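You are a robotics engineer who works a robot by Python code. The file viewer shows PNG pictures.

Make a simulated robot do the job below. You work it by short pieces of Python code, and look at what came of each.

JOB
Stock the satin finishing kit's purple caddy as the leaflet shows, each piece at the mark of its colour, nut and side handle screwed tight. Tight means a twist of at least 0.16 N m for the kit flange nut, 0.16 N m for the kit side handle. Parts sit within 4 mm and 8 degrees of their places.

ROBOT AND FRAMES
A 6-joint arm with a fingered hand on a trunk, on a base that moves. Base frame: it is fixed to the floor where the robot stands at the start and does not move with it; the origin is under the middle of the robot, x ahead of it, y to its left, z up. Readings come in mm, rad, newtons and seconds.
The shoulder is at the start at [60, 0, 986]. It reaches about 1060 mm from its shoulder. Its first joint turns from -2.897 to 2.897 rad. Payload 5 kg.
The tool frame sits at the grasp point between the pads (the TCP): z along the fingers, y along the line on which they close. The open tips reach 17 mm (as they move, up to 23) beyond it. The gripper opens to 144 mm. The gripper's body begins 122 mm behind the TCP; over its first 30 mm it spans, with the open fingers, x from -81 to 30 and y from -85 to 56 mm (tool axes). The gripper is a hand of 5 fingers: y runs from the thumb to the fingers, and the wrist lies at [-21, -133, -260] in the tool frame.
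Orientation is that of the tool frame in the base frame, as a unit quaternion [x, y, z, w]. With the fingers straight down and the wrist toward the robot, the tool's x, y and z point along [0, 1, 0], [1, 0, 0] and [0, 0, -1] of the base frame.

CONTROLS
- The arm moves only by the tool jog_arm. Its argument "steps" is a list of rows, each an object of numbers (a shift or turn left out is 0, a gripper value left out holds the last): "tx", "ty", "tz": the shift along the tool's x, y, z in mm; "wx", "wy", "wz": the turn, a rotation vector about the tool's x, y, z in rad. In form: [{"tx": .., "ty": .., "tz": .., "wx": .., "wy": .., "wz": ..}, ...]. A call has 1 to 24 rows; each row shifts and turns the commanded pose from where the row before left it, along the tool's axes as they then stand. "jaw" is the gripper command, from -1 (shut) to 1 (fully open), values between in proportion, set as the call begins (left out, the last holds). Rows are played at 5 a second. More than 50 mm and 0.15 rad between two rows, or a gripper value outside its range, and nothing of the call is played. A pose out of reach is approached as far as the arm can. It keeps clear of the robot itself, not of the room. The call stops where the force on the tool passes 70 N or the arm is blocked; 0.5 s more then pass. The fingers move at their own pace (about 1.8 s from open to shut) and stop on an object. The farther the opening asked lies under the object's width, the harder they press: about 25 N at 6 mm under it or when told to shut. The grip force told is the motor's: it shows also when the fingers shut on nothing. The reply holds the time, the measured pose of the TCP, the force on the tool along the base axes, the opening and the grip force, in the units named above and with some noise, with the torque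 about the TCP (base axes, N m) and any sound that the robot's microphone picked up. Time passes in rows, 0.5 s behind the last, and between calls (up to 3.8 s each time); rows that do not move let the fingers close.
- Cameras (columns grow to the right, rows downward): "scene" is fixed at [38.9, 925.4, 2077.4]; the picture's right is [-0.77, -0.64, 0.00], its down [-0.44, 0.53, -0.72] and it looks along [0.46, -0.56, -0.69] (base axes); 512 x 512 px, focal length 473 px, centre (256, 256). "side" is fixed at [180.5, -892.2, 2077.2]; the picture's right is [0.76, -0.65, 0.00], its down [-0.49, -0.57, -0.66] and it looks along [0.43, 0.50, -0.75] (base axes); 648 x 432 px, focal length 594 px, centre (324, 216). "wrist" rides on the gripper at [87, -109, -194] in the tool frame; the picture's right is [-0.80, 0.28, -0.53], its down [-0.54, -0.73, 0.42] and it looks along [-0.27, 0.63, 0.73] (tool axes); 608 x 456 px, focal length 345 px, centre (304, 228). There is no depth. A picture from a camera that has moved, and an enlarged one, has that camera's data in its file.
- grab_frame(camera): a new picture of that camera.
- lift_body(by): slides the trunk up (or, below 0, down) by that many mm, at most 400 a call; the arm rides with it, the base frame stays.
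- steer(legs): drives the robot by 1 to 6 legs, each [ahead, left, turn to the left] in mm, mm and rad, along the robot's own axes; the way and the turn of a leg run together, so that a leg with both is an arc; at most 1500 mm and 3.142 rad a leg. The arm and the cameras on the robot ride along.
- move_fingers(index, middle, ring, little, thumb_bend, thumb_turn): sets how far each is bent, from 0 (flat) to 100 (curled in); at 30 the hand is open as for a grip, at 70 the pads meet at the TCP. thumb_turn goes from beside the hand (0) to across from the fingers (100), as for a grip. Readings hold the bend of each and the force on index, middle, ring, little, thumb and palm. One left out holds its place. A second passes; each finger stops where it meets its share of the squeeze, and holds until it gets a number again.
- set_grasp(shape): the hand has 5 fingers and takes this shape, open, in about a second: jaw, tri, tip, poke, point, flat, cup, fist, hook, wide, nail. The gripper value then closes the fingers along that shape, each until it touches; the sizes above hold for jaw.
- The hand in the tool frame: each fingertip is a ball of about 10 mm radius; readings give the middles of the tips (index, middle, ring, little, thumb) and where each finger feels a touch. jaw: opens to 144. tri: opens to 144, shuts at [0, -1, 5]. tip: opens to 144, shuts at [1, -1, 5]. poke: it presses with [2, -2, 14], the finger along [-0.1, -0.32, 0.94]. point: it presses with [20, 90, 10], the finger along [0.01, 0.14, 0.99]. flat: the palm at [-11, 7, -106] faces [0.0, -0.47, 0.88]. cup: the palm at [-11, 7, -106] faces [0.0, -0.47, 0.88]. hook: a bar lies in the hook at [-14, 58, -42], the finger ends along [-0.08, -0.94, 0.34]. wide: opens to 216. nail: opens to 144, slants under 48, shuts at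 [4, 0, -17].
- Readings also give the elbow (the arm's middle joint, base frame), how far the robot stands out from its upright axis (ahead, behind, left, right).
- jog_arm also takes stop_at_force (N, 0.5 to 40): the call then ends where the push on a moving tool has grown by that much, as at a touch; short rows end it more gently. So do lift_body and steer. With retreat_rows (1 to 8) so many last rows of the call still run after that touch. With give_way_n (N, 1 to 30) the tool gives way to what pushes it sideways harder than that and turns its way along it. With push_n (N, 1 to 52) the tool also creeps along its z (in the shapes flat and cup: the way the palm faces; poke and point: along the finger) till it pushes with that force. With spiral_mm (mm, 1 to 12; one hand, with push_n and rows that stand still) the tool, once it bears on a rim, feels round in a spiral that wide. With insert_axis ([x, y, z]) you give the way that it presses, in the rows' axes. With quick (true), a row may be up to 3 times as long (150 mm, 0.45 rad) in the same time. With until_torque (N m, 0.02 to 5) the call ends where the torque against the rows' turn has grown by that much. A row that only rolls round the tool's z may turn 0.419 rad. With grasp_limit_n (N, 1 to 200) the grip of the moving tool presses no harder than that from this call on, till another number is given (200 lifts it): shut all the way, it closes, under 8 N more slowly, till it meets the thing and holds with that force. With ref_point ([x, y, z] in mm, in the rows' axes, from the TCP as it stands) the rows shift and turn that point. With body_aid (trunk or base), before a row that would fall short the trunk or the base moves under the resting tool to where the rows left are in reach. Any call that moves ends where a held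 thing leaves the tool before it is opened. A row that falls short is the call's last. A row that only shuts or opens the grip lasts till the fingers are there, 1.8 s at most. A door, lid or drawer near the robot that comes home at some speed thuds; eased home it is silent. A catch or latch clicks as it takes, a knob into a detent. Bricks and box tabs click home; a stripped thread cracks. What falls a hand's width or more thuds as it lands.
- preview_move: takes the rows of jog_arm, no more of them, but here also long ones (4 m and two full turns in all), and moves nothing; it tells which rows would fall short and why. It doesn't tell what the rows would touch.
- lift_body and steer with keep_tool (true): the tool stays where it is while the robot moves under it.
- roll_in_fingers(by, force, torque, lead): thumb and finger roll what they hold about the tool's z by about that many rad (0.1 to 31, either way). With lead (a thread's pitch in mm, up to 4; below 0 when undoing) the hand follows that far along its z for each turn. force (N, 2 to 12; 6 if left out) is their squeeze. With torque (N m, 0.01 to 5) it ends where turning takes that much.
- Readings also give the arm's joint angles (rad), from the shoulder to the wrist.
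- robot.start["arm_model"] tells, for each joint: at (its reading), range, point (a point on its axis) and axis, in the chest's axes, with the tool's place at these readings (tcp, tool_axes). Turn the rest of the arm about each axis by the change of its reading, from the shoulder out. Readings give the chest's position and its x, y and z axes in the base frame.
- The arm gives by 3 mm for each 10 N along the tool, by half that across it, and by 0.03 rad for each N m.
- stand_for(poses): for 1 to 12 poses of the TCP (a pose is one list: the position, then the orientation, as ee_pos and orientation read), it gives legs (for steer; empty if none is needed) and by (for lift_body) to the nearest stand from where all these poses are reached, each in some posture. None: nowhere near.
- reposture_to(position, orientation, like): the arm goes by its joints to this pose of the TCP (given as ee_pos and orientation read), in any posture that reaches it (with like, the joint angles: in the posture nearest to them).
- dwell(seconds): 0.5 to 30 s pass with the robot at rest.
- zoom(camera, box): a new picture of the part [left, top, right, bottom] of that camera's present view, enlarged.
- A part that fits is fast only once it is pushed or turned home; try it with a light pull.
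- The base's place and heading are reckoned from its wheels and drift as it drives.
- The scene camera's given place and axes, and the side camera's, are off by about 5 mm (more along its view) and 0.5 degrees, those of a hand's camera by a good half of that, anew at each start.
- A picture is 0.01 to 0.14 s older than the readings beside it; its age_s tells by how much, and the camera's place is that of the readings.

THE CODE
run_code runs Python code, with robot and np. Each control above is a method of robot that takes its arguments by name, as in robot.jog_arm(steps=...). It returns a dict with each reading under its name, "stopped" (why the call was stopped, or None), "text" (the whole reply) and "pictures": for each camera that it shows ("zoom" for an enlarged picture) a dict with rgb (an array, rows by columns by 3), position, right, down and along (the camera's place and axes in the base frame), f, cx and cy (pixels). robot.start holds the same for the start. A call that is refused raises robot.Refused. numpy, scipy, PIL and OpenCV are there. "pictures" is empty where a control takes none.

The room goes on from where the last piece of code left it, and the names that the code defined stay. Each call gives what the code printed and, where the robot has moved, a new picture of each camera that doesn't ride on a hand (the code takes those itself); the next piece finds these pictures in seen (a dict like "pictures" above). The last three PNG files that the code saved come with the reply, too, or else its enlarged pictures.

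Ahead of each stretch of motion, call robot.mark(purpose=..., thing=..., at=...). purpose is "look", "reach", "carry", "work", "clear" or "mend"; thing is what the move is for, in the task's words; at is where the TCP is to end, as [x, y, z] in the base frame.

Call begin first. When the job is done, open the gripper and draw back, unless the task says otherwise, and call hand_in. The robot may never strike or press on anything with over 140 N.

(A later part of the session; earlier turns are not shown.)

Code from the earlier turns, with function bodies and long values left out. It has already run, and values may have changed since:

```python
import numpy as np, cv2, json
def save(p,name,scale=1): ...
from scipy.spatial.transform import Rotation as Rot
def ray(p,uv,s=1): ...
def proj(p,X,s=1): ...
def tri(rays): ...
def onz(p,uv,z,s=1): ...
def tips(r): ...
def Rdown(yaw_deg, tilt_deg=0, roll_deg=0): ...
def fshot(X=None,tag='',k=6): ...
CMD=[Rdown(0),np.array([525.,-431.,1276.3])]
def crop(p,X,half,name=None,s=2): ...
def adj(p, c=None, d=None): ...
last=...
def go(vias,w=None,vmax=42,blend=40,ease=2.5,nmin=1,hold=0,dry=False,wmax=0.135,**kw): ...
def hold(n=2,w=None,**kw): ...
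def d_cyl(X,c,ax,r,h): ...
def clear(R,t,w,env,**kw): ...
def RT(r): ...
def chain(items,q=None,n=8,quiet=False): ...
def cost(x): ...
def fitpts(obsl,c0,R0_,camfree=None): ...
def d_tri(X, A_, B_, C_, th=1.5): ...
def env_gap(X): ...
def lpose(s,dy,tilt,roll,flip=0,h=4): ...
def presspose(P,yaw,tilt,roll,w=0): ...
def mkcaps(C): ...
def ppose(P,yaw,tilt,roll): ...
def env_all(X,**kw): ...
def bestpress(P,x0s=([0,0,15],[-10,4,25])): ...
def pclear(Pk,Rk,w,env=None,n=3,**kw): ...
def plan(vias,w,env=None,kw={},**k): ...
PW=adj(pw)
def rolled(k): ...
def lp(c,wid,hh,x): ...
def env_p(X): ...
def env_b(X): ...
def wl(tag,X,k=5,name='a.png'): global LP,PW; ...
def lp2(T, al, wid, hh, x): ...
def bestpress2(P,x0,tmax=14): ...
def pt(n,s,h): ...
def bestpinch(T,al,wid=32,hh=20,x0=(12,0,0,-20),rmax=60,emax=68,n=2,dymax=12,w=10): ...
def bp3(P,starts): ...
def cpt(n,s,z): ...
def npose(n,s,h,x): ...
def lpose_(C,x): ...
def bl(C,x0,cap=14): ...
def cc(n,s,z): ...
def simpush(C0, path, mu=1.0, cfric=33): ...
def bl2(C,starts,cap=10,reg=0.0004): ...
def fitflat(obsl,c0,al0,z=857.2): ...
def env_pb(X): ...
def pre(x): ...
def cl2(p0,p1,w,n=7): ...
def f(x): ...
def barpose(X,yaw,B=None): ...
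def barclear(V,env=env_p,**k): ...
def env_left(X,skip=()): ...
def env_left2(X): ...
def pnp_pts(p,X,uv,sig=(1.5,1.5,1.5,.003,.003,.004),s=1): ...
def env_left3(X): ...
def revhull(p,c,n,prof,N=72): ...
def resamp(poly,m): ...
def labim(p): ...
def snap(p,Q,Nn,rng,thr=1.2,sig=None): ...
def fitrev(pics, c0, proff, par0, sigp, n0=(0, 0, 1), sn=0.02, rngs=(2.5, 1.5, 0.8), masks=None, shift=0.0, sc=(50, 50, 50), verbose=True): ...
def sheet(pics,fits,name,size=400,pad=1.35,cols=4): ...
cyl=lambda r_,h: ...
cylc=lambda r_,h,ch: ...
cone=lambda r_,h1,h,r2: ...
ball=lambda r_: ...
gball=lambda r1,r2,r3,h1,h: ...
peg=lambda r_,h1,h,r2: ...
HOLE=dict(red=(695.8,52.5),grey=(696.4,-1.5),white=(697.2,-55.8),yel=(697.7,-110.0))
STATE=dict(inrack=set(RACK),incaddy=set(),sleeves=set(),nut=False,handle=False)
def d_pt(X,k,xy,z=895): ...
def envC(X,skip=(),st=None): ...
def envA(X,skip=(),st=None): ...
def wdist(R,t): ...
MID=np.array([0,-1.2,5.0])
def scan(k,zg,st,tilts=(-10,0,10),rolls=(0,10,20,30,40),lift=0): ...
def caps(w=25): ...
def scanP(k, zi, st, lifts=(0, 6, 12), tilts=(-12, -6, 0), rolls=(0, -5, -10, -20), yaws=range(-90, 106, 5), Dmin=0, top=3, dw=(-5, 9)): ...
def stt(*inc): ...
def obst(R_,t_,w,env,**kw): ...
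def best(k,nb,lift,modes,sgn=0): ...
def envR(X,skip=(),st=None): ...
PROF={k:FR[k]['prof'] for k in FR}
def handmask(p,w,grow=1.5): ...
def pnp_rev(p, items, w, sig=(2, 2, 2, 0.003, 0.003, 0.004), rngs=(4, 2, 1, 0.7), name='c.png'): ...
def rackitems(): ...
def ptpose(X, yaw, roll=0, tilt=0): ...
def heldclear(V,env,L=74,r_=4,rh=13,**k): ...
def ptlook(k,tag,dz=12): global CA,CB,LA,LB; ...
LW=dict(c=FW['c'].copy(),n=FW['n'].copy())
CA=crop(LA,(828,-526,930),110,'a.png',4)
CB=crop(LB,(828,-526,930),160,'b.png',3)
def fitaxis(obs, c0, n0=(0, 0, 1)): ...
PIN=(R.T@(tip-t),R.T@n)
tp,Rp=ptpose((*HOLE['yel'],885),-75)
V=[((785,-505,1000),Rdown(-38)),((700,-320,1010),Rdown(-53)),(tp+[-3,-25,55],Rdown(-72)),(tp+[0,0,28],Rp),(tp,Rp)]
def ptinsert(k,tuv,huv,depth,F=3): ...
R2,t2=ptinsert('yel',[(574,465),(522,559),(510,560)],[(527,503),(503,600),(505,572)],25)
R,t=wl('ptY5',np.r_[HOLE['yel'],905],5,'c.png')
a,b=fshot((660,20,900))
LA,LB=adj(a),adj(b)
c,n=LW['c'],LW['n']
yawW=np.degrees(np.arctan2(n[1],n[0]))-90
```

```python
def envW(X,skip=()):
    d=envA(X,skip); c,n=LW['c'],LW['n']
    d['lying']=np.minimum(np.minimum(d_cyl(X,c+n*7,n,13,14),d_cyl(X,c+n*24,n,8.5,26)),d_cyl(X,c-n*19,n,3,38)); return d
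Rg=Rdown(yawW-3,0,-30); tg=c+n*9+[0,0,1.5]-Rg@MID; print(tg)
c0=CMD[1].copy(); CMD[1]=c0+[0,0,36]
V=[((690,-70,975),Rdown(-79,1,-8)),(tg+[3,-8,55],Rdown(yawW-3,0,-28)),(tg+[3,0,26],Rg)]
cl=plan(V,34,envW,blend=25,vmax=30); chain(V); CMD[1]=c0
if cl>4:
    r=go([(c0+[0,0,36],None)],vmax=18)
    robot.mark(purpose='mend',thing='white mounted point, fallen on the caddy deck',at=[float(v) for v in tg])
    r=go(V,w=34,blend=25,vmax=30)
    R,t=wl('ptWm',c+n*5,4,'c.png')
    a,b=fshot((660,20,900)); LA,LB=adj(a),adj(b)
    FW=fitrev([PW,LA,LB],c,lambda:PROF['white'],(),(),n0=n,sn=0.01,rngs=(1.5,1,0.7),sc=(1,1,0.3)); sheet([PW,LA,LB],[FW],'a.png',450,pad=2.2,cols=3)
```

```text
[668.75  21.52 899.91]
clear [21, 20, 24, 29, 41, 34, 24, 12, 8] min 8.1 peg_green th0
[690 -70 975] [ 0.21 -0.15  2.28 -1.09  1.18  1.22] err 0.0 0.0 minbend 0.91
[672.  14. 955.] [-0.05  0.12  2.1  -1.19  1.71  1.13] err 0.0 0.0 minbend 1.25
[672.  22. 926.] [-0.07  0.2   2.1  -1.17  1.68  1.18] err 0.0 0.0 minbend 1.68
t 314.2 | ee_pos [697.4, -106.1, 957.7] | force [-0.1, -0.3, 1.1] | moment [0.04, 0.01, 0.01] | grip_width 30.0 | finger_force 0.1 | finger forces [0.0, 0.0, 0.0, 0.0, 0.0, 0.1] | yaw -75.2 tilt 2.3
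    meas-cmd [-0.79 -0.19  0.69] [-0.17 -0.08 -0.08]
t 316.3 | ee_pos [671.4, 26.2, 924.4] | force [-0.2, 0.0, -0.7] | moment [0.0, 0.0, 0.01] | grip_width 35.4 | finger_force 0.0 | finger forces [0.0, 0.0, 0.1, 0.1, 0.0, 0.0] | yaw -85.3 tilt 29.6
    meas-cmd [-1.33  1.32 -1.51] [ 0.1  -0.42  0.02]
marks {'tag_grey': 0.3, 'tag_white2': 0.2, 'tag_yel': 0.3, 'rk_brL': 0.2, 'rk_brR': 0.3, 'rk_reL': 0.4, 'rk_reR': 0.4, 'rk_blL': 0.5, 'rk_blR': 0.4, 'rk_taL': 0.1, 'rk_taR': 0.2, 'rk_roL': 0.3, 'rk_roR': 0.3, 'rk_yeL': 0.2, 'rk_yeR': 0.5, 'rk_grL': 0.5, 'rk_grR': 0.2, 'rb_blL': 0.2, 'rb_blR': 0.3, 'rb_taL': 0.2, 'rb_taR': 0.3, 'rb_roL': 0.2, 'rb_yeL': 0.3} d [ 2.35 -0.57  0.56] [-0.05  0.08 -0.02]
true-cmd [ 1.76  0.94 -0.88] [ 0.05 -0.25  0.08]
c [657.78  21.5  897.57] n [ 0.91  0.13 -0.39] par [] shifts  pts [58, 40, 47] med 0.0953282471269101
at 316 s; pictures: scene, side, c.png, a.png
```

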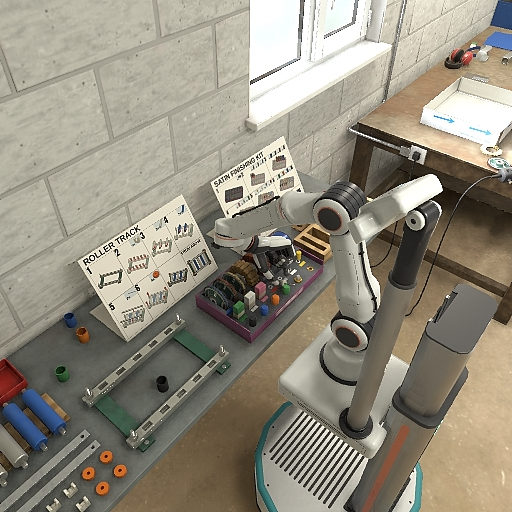

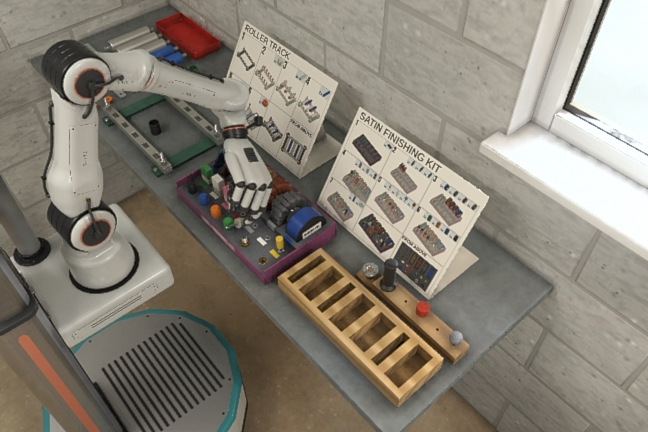

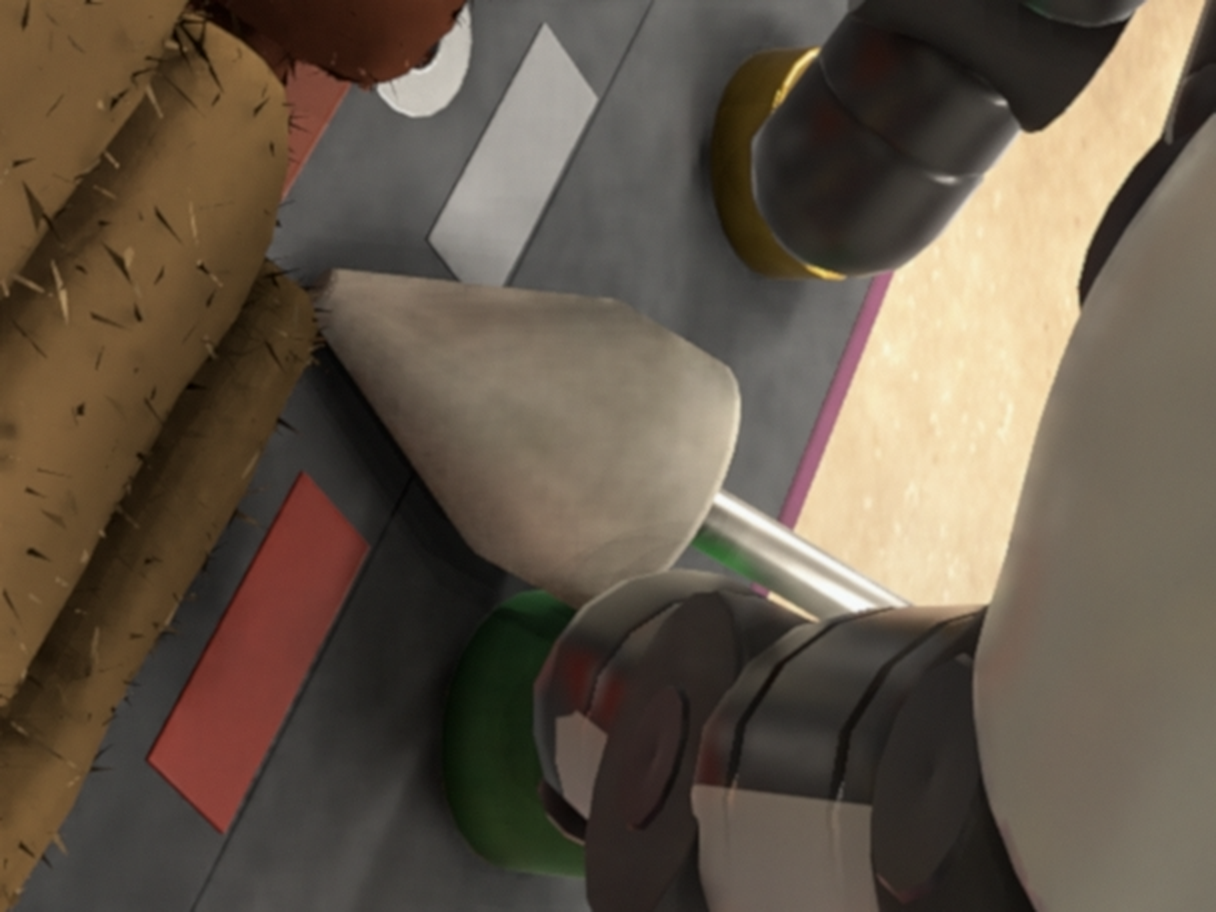

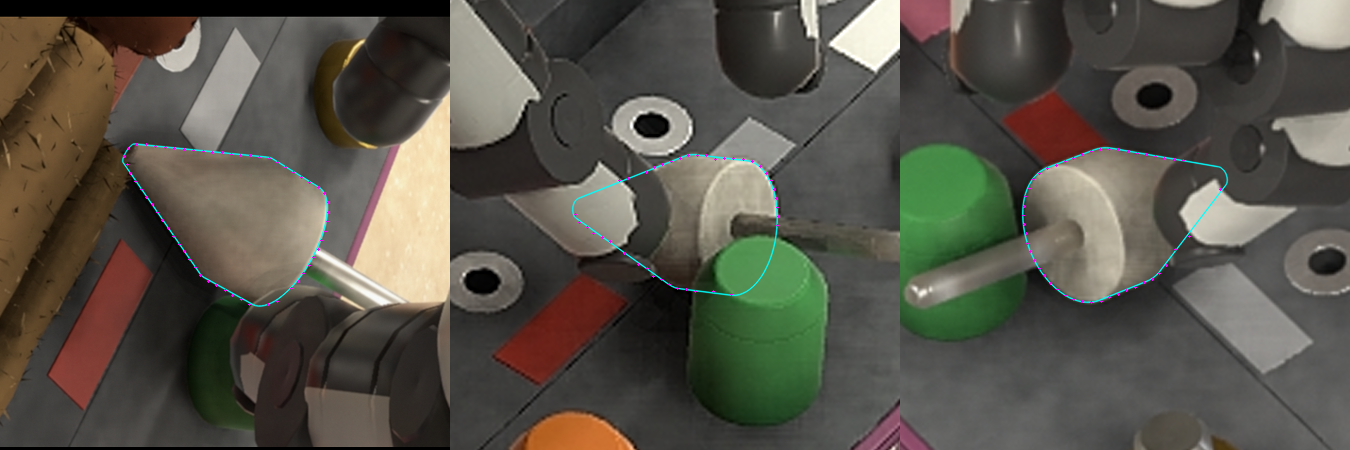

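```python
CMD[0],CMD[1]=R,t; c,n=FW['c'],FW['n']; LW=dict(c=c,n=n)
tg=c+n*9+[0,0,1.7]-Rg@MID
r=go([(tg+[0.5,0,12],Rg),(tg,Rg)],vmax=4,blend=5,ease=1,stop_at_force=3); print(r['stopped'])
R,t=wl('ptWm2',c+n*5,4,'c.png'); Rr,tr=RT(last); T=(tips(last)-tr)@Rr@R.T+t
for P_ in T[[0,4]]: v=P_-c; print('h',v@n,'radial',np.linalg.norm(v-(v@n)*n),'z',P_[2])
mid=T[[0,4]].mean(0)-c; print('mid',mid@n,mid-(mid@n)*n)
a,b=fshot((660,20,900)); LA,LB=adj(a),adj(b); crop(LA,(660,20,900),128,'a.png',4); crop(LB,(660,20,900),170,'b.png',3);
```

```text
t 318.6 | ee_pos [666.3, 24.3, 902.1] | force [0.5, 0.5, -0.4] | moment [0.05, 0.02, 0.0] | grip_width 36.0 | finger_force 0.1 | finger forces [0.1, 0.0, 0.1, 0.0, 0.1, 0.1] | yaw -85.5 tilt 30.2
    stopped in row 7: the force on the tool changed by as much as was asked; the commanded pose now lies on the row's line, as far along as the tool got
    cmd [668.67  21.71 902.  ]
stopped in row 7: the force on the tool changed by as much as was asked; the commanded pose now lies on the row's line, as far along as the tool got
marks {'rk_brL': 0.1, 'rk_brR': 0.2, 'rk_reL': 0.2, 'rk_reR': 0.4, 'rk_blL': 0.4, 'rk_blR': 0.4, 'rk_taL': 0.1, 'rk_taR': 0.2, 'rk_roL': 0.5, 'rk_roR': 0.3, 'rk_yeL': 0.4, 'rk_yeR': 0.3, 'rb_taL': 0.2, 'rb_taR': 0.4, 'rb_roL': 0.2} d [ 1.41 -0.65 -0.34] [-0.   -0.    0.21]
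true-cmd [-0.85 -1.36 -0.53] [-0.23  0.14  0.15]
h 6.037252420830107 radial 28.43519744176314 z 895.9768500899053
h 8.788686429176554 radial 26.040982772800298 z 897.7156687461965
mid 7.41296942500328 [ 1.07 -1.19  2.13]
at 319 s; pictures: scene, side, c.png, a.png, b.png
```

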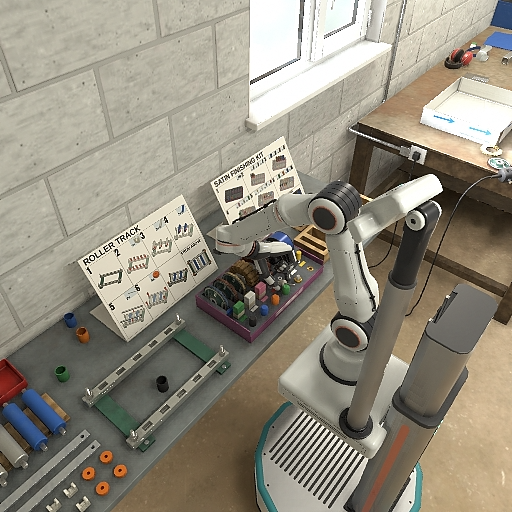

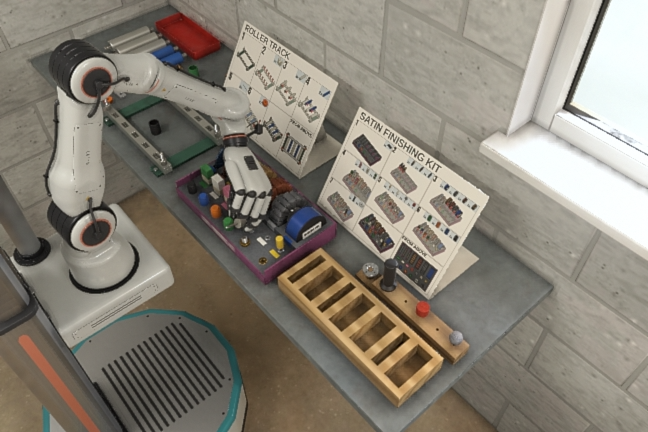

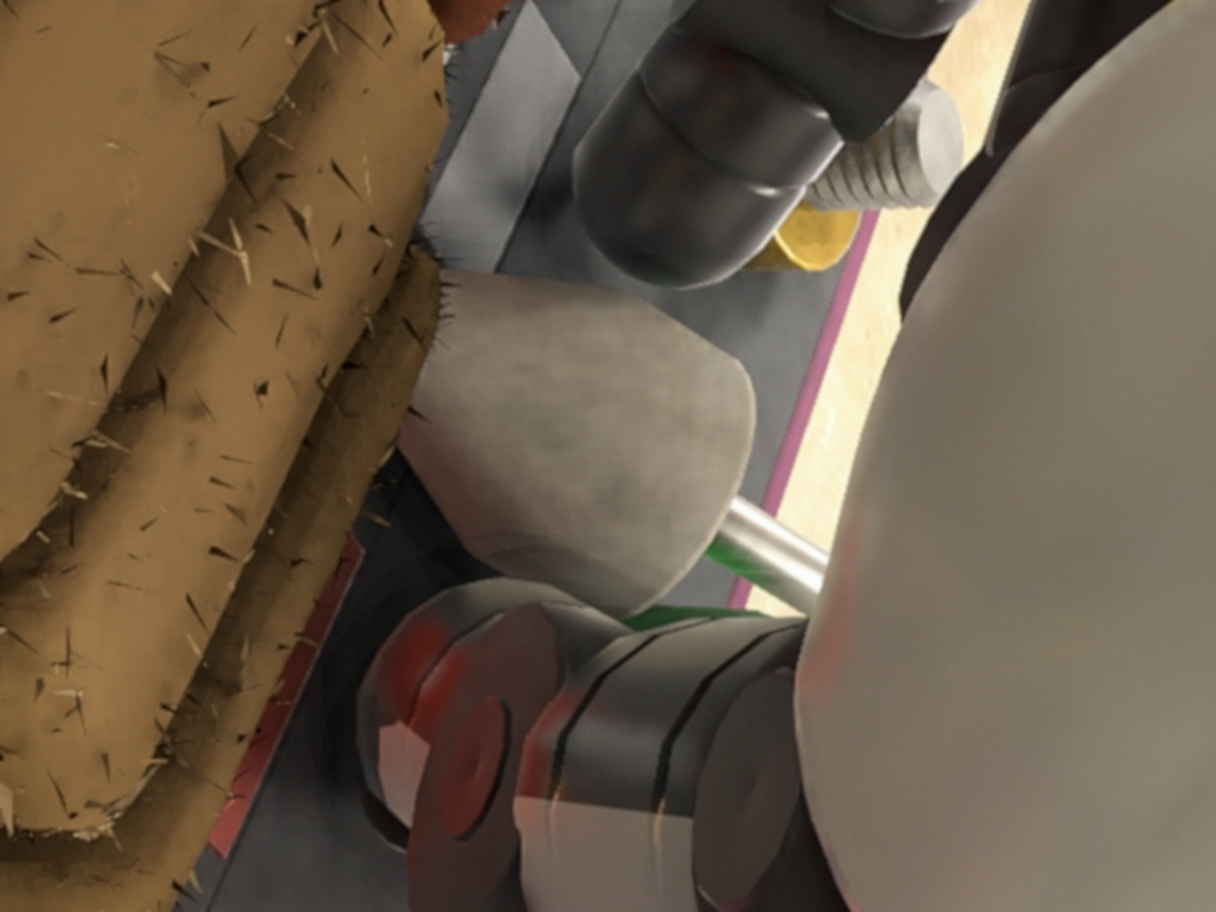

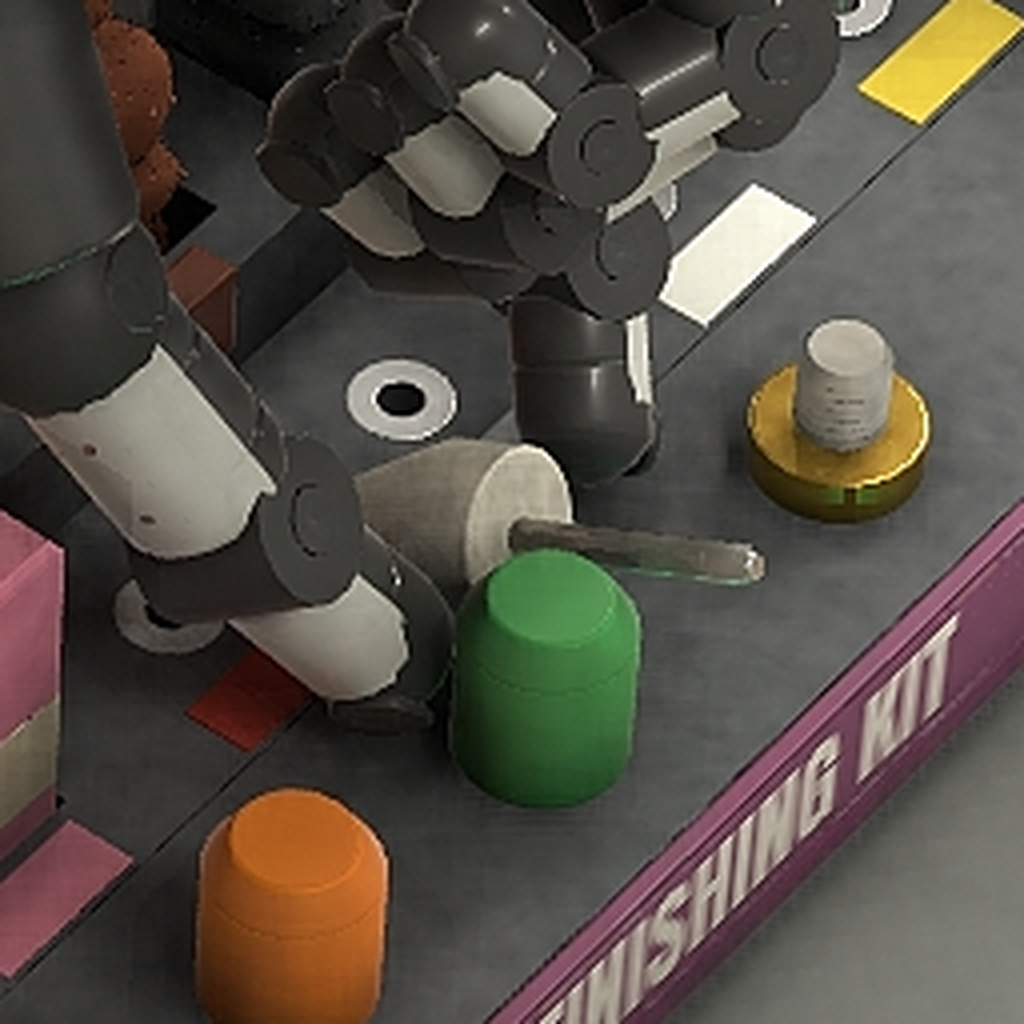

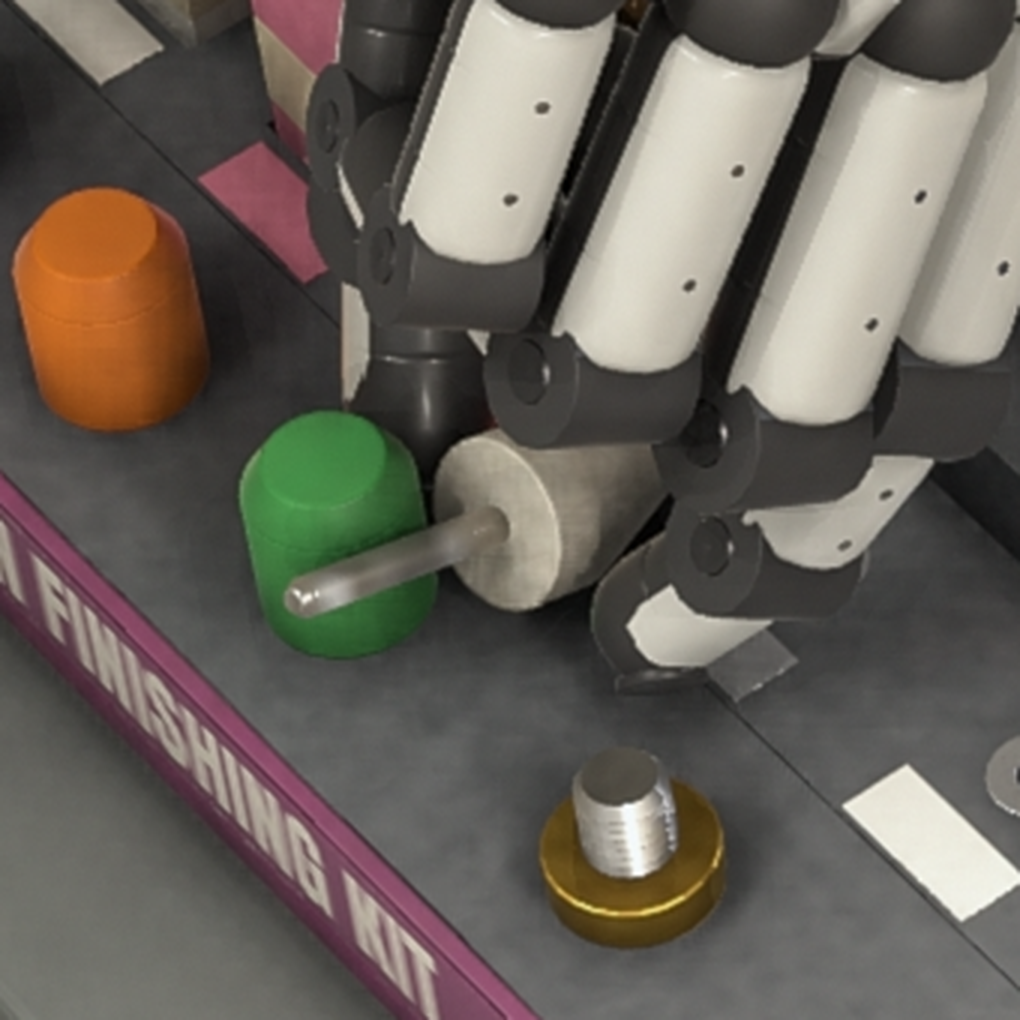

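```python
CMD[0],CMD[1]=R,t
r=hold(2,w=0,grasp_limit_n=10)
if r['finger forces'][0]>5 and r['finger forces'][4]>5 and 19<r['grip_width']<26:
    r=go([(CMD[1]+[3,-1.5,14],None),(CMD[1]+[3,-6,45],None)],vmax=14,blend=5)
R,t=wl('ptWm3',CMD[1],4,'c.png')
X=t+R@[-8,0,5]; a,b=fshot(X); LA,LB=adj(a),adj(b); CA=crop(LA,X,128,'a.png',4); CB=crop(LB,X,170,'b.png',3);
```

```text
t 320.9 | ee_pos [666.5, 24.6, 902.4] | force [1.1, 1.3, 1.2] | moment [0.0, 0.02, -0.02] | grip_width 20.9 | finger_force 10.5 | finger forces [8.3, 0.0, 0.0, 0.1, 9.6, 0.1] | yaw -85.5 tilt 30.2
    mean force: [0.36, 0.43, 0.47] / touch: [[1.0, 10.0, 6.2], -, -, -, [0.3, -16.8, 4.4]]
t 322.4 | ee_pos [669.1, 20.2, 946.2] | force [1.0, -0.4, 0.9] | moment [-0.02, 0.03, 0.01] | grip_width 20.8 | finger_force 10.1 | finger forces [8.7, 0.1, 0.0, 0.0, 8.7, 0.1] | yaw -85.3 tilt 30.1
    touch: [[0.8, 9.3, 6.3], -, -, -, [0.5, -16.1, 4.2]]
    meas-cmd [-2.71  2.49 -0.27] [-0.05 -0.11 -0.15]
marks {'tag_grey': 0.1, 'tag_white2': 0.1, 'tag_yel': 0.2, 'rk_brL': 0.3, 'rk_brR': 0.2, 'rk_reL': 0.4, 'rk_reR': 0.4, 'rk_blL': 0.3, 'rk_blR': 0.4, 'rk_taL': 0.0, 'rk_taR': 0.2, 'rk_roL': 0.2, 'rk_roR': 0.5, 'rk_yeL': 0.2, 'rk_yeR': 0.4, 'rk_grL': 0.3, 'rk_grR': 0.3, 'rb_reR': 0.3, 'rb_blL': 0.2, 'rb_blR': 0.3, 'rb_taL': 0.2, 'rb_taR': 0.4, 'rb_roL': 0.1, 'rb_yeL': 0.2, 'rb_grL': 0.2, 'nh1': 0.0, 'pr_FL': 0.3} d [ 2.6  -1.36 -0.04] [ 0.08  0.02 -0.02]
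true-cmd [1.05 1.14 0.28] [ 0.05 -0.08 -0.09]
at 322 s; pictures: scene, side, c.png, a.png, b.png
```

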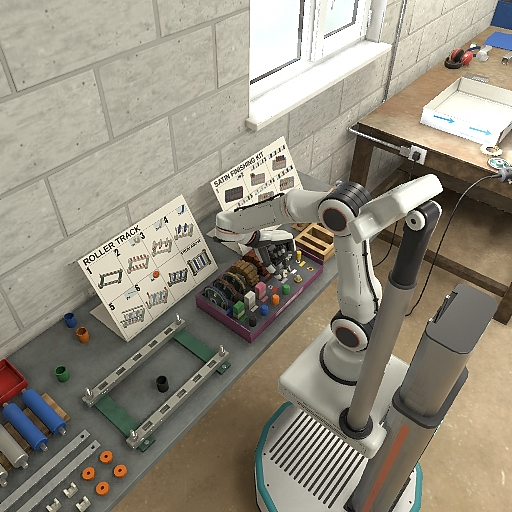

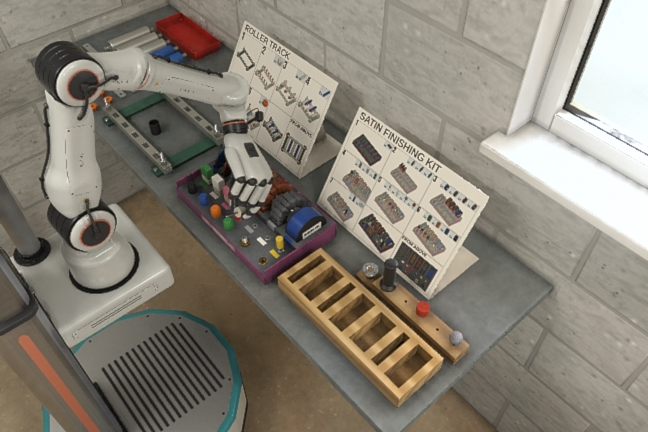

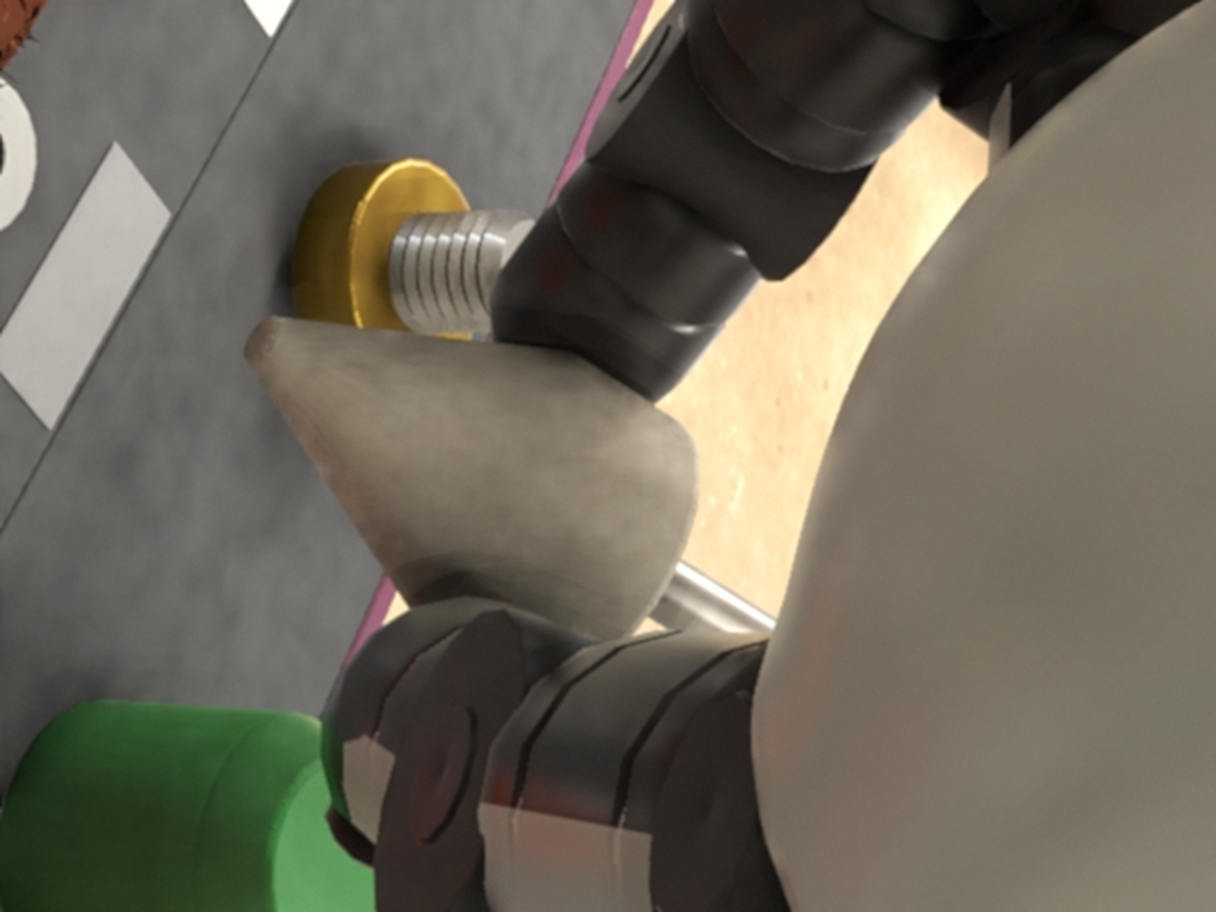

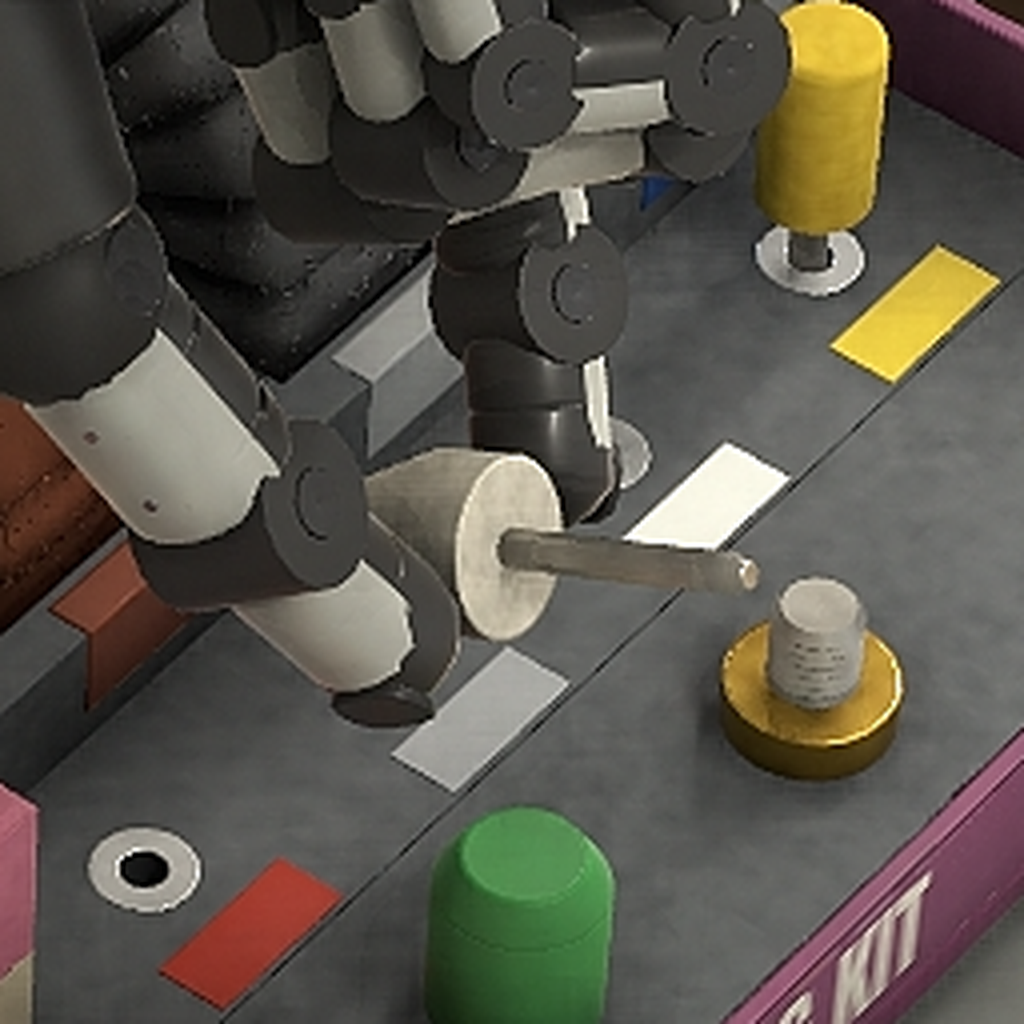

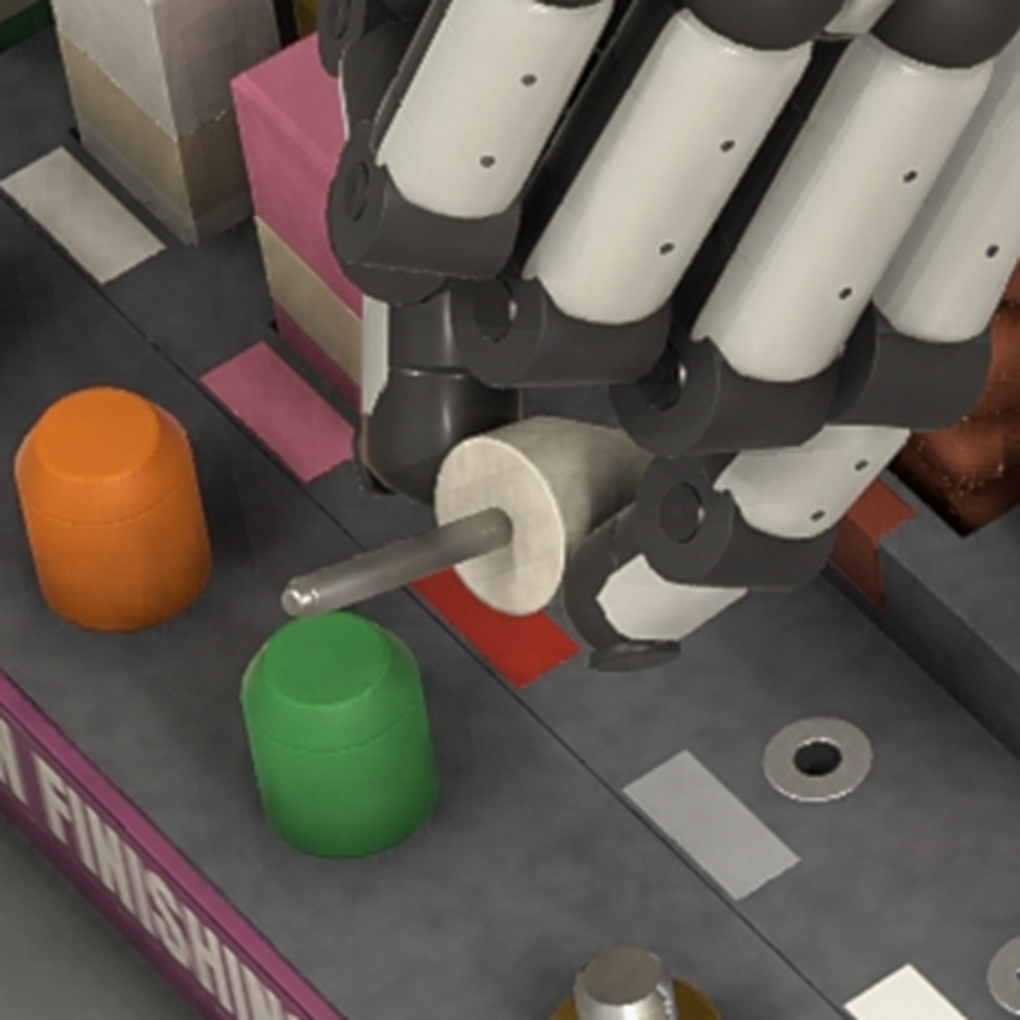

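```python
tip,n=fitaxis([(CA,4,0,(748,574)),(CB,3,0,(295,598)),(CA,4,38,(510,547)),(CB,3,38,(499,524)),(PW,2,75.8,(262,342))],t+R@[-45,0,10],LW['n'])
CMD[0],CMD[1]=R,t; PIN=(R.T@(tip-t),R.T@n); print(PIN)
PV=np.array([0.6,-3.4,5.2]); v=PV-PIN[0]; print('pivot height on axis',v@PIN[1],'off',v-(v@PIN[1])*PIN[1])
X=np.array([640,-150,900.]); a,b=fshot(X); WA_,WB_=adj(a),adj(b); CA=crop(WA_,X,128,'a.png',4); CB=crop(WB_,X,170,'b.png',3)
FY=fitrev([WA_,WB_],(*HOLE['yel'],894),lambda:PROF['yel'],(),(),sn=0.05,rngs=(2,1,0.7))
```

```text
foot [626.    12.21 957.  ] axis [0.915, 0.129, -0.382] res [-0.9 -0.   0.5  0.2  0.3  0.1 -0.4  0.3  0.4  0.1]
(array([-44.93,  -0.48,  14.17]), array([ 0.99, -0.05, -0.13]))
pivot height on axis 46.40439949139739 off [-0.4  -0.41 -2.83]
c [ 697.58 -109.05  894.83] n [-0. -0.  1.] par [] shifts  pts [51, 60] med 0.05913886321487995
at 322 s; pictures: a.png, b.png
```

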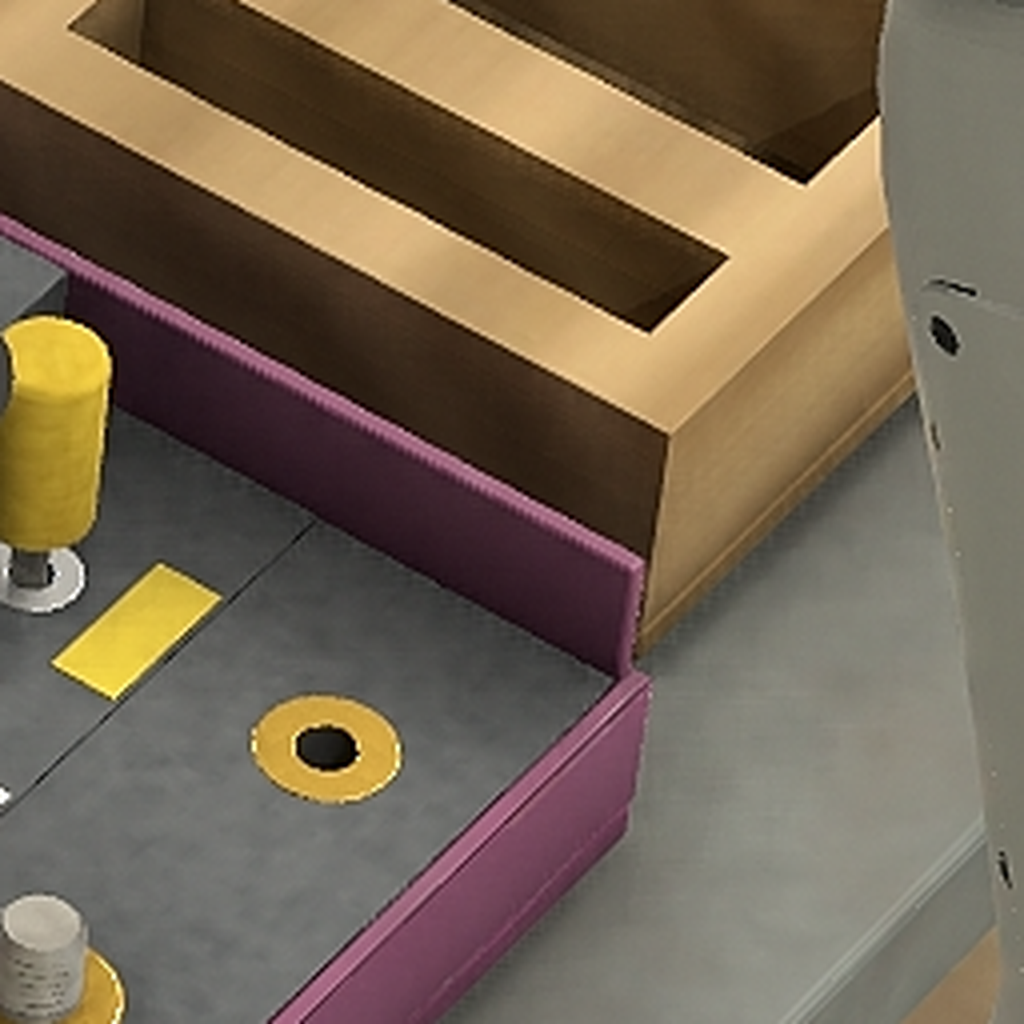

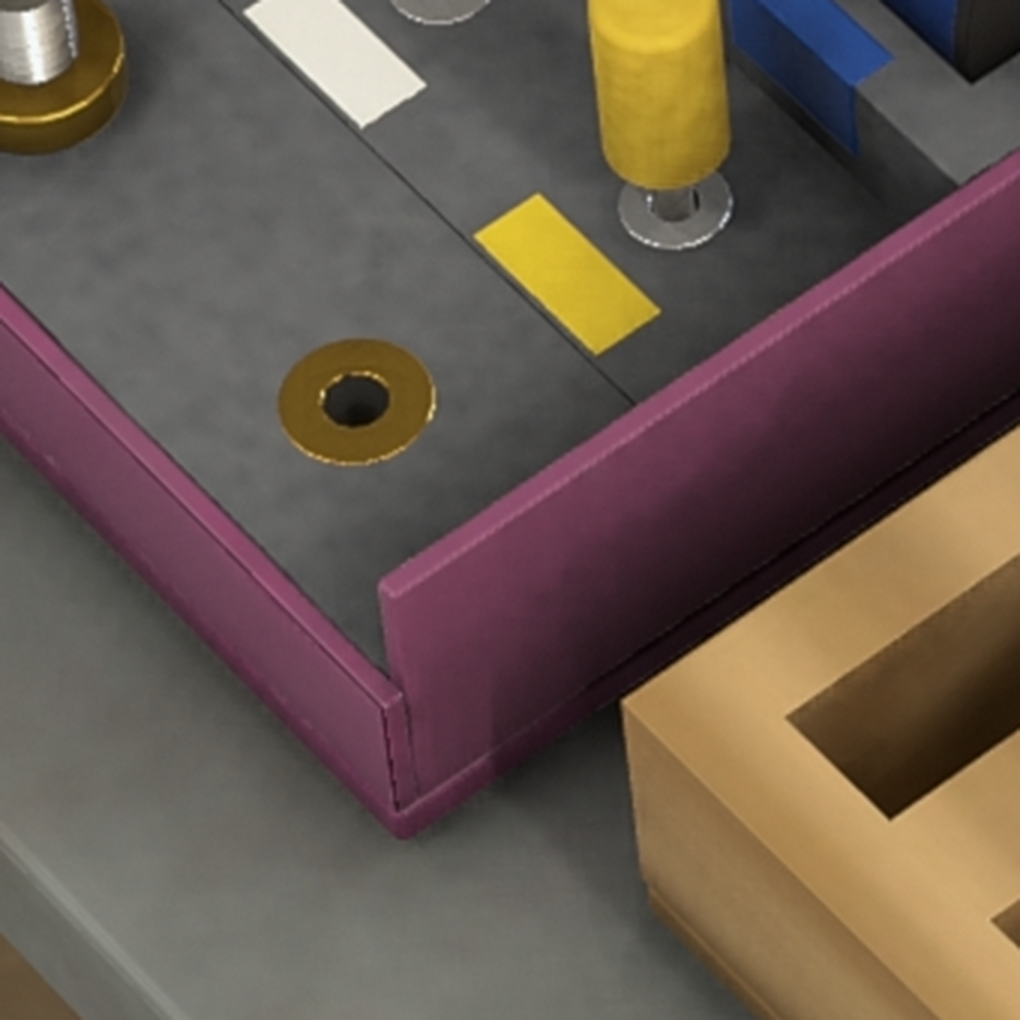

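```python
print([onz(CA,uv,881,4).round(1) for uv in((115,405),(316,520),(610,680))],tri([ray(CA,(629,571),4),ray(CB,(379,586),3)]))
YW=float(onz(CA,(500,620),881,4)[1]); print('wall',YW)
ax=np.array([0.5,25.4,2.1]); ax/=np.linalg.norm(ax)
PIN0=(PIN[0].copy(),PIN[1].copy())
def pinrot(phi):
    Q=Rot.from_rotvec(ax*np.radians(phi)).as_matrix(); return PV+Q@(PIN0[0]-PV),Q@PIN0[1]
print(pinrot(80))
XS=634; SW=[]
for s in np.linspace(0,1,11):
    roll=36*(1-s); phi=s*82.5; R_=Rdown(0.6,0,roll); f,nn=pinrot(phi); tip=np.array([XS,YW+2.2+0.8*s,887+4*s]); t_=tip-R_@f; t_[0]=XS+3.4
    SW.append((t_,R_)); print(round(roll),round(phi),t_.round(1),'axis',(R_@nn).round(2),clear(R_,t_,21,envA)[:2],round(wdist(R_,t_)))
t0,R0_=SW[0]
V=[((690,-70,985),Rdown(-62,0,-28)),((685,-165,990),Rdown(-30,0,-15)),((650,-135,975),Rdown(-4,0,20)),(t0+[0,7,28],R0_),(t0+[0,7,0],R0_)]
plan(V,21,envA,blend=25,vmax=35); heldclear(V,envA,L=76,blend=25,vmax=35); chain(V+SW[::5]);
```

```text
[array([ 709.8, -147.6,  881. ]), array([ 671.9, -147. ,  881. ]), array([ 618.8, -147.6,  881. ])] (array([ 618.73, -149.26,  901.97]), [np.float64(0.5596085777097208), np.float64(0.559608577709541)])
wall -147.37438326660276
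(array([ 1.3 , -4.49, 51.68]), array([ 0.05,  0.04, -1.  ]))
36 0 [ 637.4 -117.2  924.9] axis [-0.06  0.72  0.69] (np.float64(10.124110534067512), 'pt_yel') 459
32 8 [ 637.4 -119.6  927.9] axis [-0.05  0.67  0.75] (np.float64(11.983633657770792), 'pt_yel') 452
29 16 [ 637.4 -122.3  930.8] axis [-0.04  0.6   0.8 ] (np.float64(14.164517360547698), 'pt_yel') 444
25 25 [ 637.4 -125.1  933.3] axis [-0.02  0.54  0.84] (np.float64(16.51530947565023), 'pt_yel') 436
22 33 [ 637.4 -128.1  935.6] axis [-0.01  0.47  0.88] (np.float64(18.929692495986348), 'pt_yel') 428
18 41 [ 637.4 -131.2  937.5] axis [-0.    0.4   0.92] (np.float64(21.335882751402153), 'pt_yel') 420
14 50 [ 637.4 -134.4  939.2] axis [0.01 0.32 0.95] (np.float64(20.521481281189935), 'sideR') 412
11 58 [ 637.4 -137.6  940.5] axis [0.02 0.24 0.97] (np.float64(19.54578588844081), 'sideR') 403
7 66 [ 637.4 -141.   941.5] axis [0.03 0.16 0.99] (np.float64(19.140438134521112), 'sideR') 394
4 74 [ 637.4 -144.3  942.2] axis [0.03 0.08 1.  ] (np.float64(19.322441361373514), 'sideR') 384
0 82 [ 637.4 -147.7  942.6] axis [0.04 0.   1.  ] (np.float64(19.87285803890861), 'sideR') 375
clear [21, 25, 39, 42, 41, 42, 44, 48, 55, 62, 61, 54, 48, 43, 39, 33, 27, 14, 9] min 8.5 pt_yel idx0
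held [20, 20, 21, 21, 25, 30, 34, 34, 37, 41, 41, 42, 45, 47, 42, 29, 16, 10, 5] min 7.6
[690 -70 985] [ 0.1  -0.04  2.2  -1.27  1.35  0.89] err 0.0 0.0 minbend 1.35
[ 685 -165  990] [ 0.64 -0.26  2.35 -0.48  0.45 -0.02] err 0.0 0.0 minbend 0.45
[ 650 -135  975] [ 1.12  0.04  2.16  0.5   1.25 -1.76] err 0.0 0.0 minbend 0.46
[ 637. -110.  953.] [ 1.18  0.24  2.08  0.43  1.52 -1.88] err 0.0 0.0 minbend 1.29
[ 637. -110.  925.] [ 1.18  0.29  2.09  0.46  1.47 -1.92] err 0.0 0.0 minbend 1.47
[ 637. -117.  925.] [ 1.18  0.31  2.07  0.45  1.48 -1.92] err 0.0 0.0 minbend 1.47
[ 637. -131.  938.] [ 1.13  0.09  2.2   0.53  1.21 -1.9 ] err 0.0 0.0 minbend 1.21
[ 637. -148.  943.] [ 1.06 -0.11  2.34  0.62  0.9  -1.9 ] err 0.0 0.0 minbend 0.9
at 322 s; pictures: none, as the robot has not moved
```

```python
robot.mark(purpose='mend',thing='white mounted point: swing its shank down against the caddy wall',at=[float(v) for v in SW[-1][0]])
r=go(V,blend=25,vmax=35)
R,t=wl('ptWm4',CMD[1]+[0,-10,-15],3.5,'c.png'); print('tip',t+R@PIN[0])
X=np.array([634,-130,905.]); a,b=fshot(X); LA,LB=adj(a),adj(b); CA=crop(LA,X,128,'a.png',4); CB=crop(LB,X,170,'b.png',3); print(proj(CA,t+R@PIN[0],4),proj(CB,t+R@PIN[0],3))
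```

```text
t 326.6 | ee_pos [633.9, -108.3, 924.0] | force [0.5, -0.5, -0.1] | moment [0.0, -0.01, 0.02] | grip_width 20.8 | finger_force 9.7 | finger forces [8.2, 0.0, 0.1, 0.1, 8.2, 0.1] | yaw 0.3 tilt 36.4
    touch: [[0.8, 10.0, 5.5], -, -, -, [0.9, -16.7, 4.8]]
    meas-cmd [-4.58 -1.48 -0.87] [ 0.41  0.06 -0.28]
marks {'sf00': 0.2, 'sf01': 0.1, 'rt00': 0.2, 'rt01': 0.1, 'rt02': 0.1, 'rt03': 0.0, 'rt04': 0.0, 'rt05': 0.0, 'sf10': 0.1, 'rt10': 0.0, 'rt11': 0.0, 'rt12': 0.1, 'rt13': 0.0, 'rt14': 0.1, 'rt15': 0.0, 'sf20': 0.3, 'h_red': 0.1, 'h_grey': 0.0, 'h_white': 0.2, 'tag_green': 0.2, 'tag_white': 0.2, 'tag_pink': 0.1, 'tag_red': 0.1, 'tag_grey': 0.2, 'tag_white2': 0.1, 'ttag3': 0.3, 'ttag4': 0.1, 'ttag5': 0.2, 'g6': 0.9, 'g7': 0.7} d [ 0.67 -2.41 -0.6 ] [-0.01  0.02  0.02]
true-cmd [-3.48 -3.6  -1.65] [ 0.35 -0.   -0.18]
tip [ 633.65 -141.55  885.18]
[546.64 568.57] [571.73 651.5 ]
at 327 s; pictures: scene, side, c.png, a.png, b.png
```

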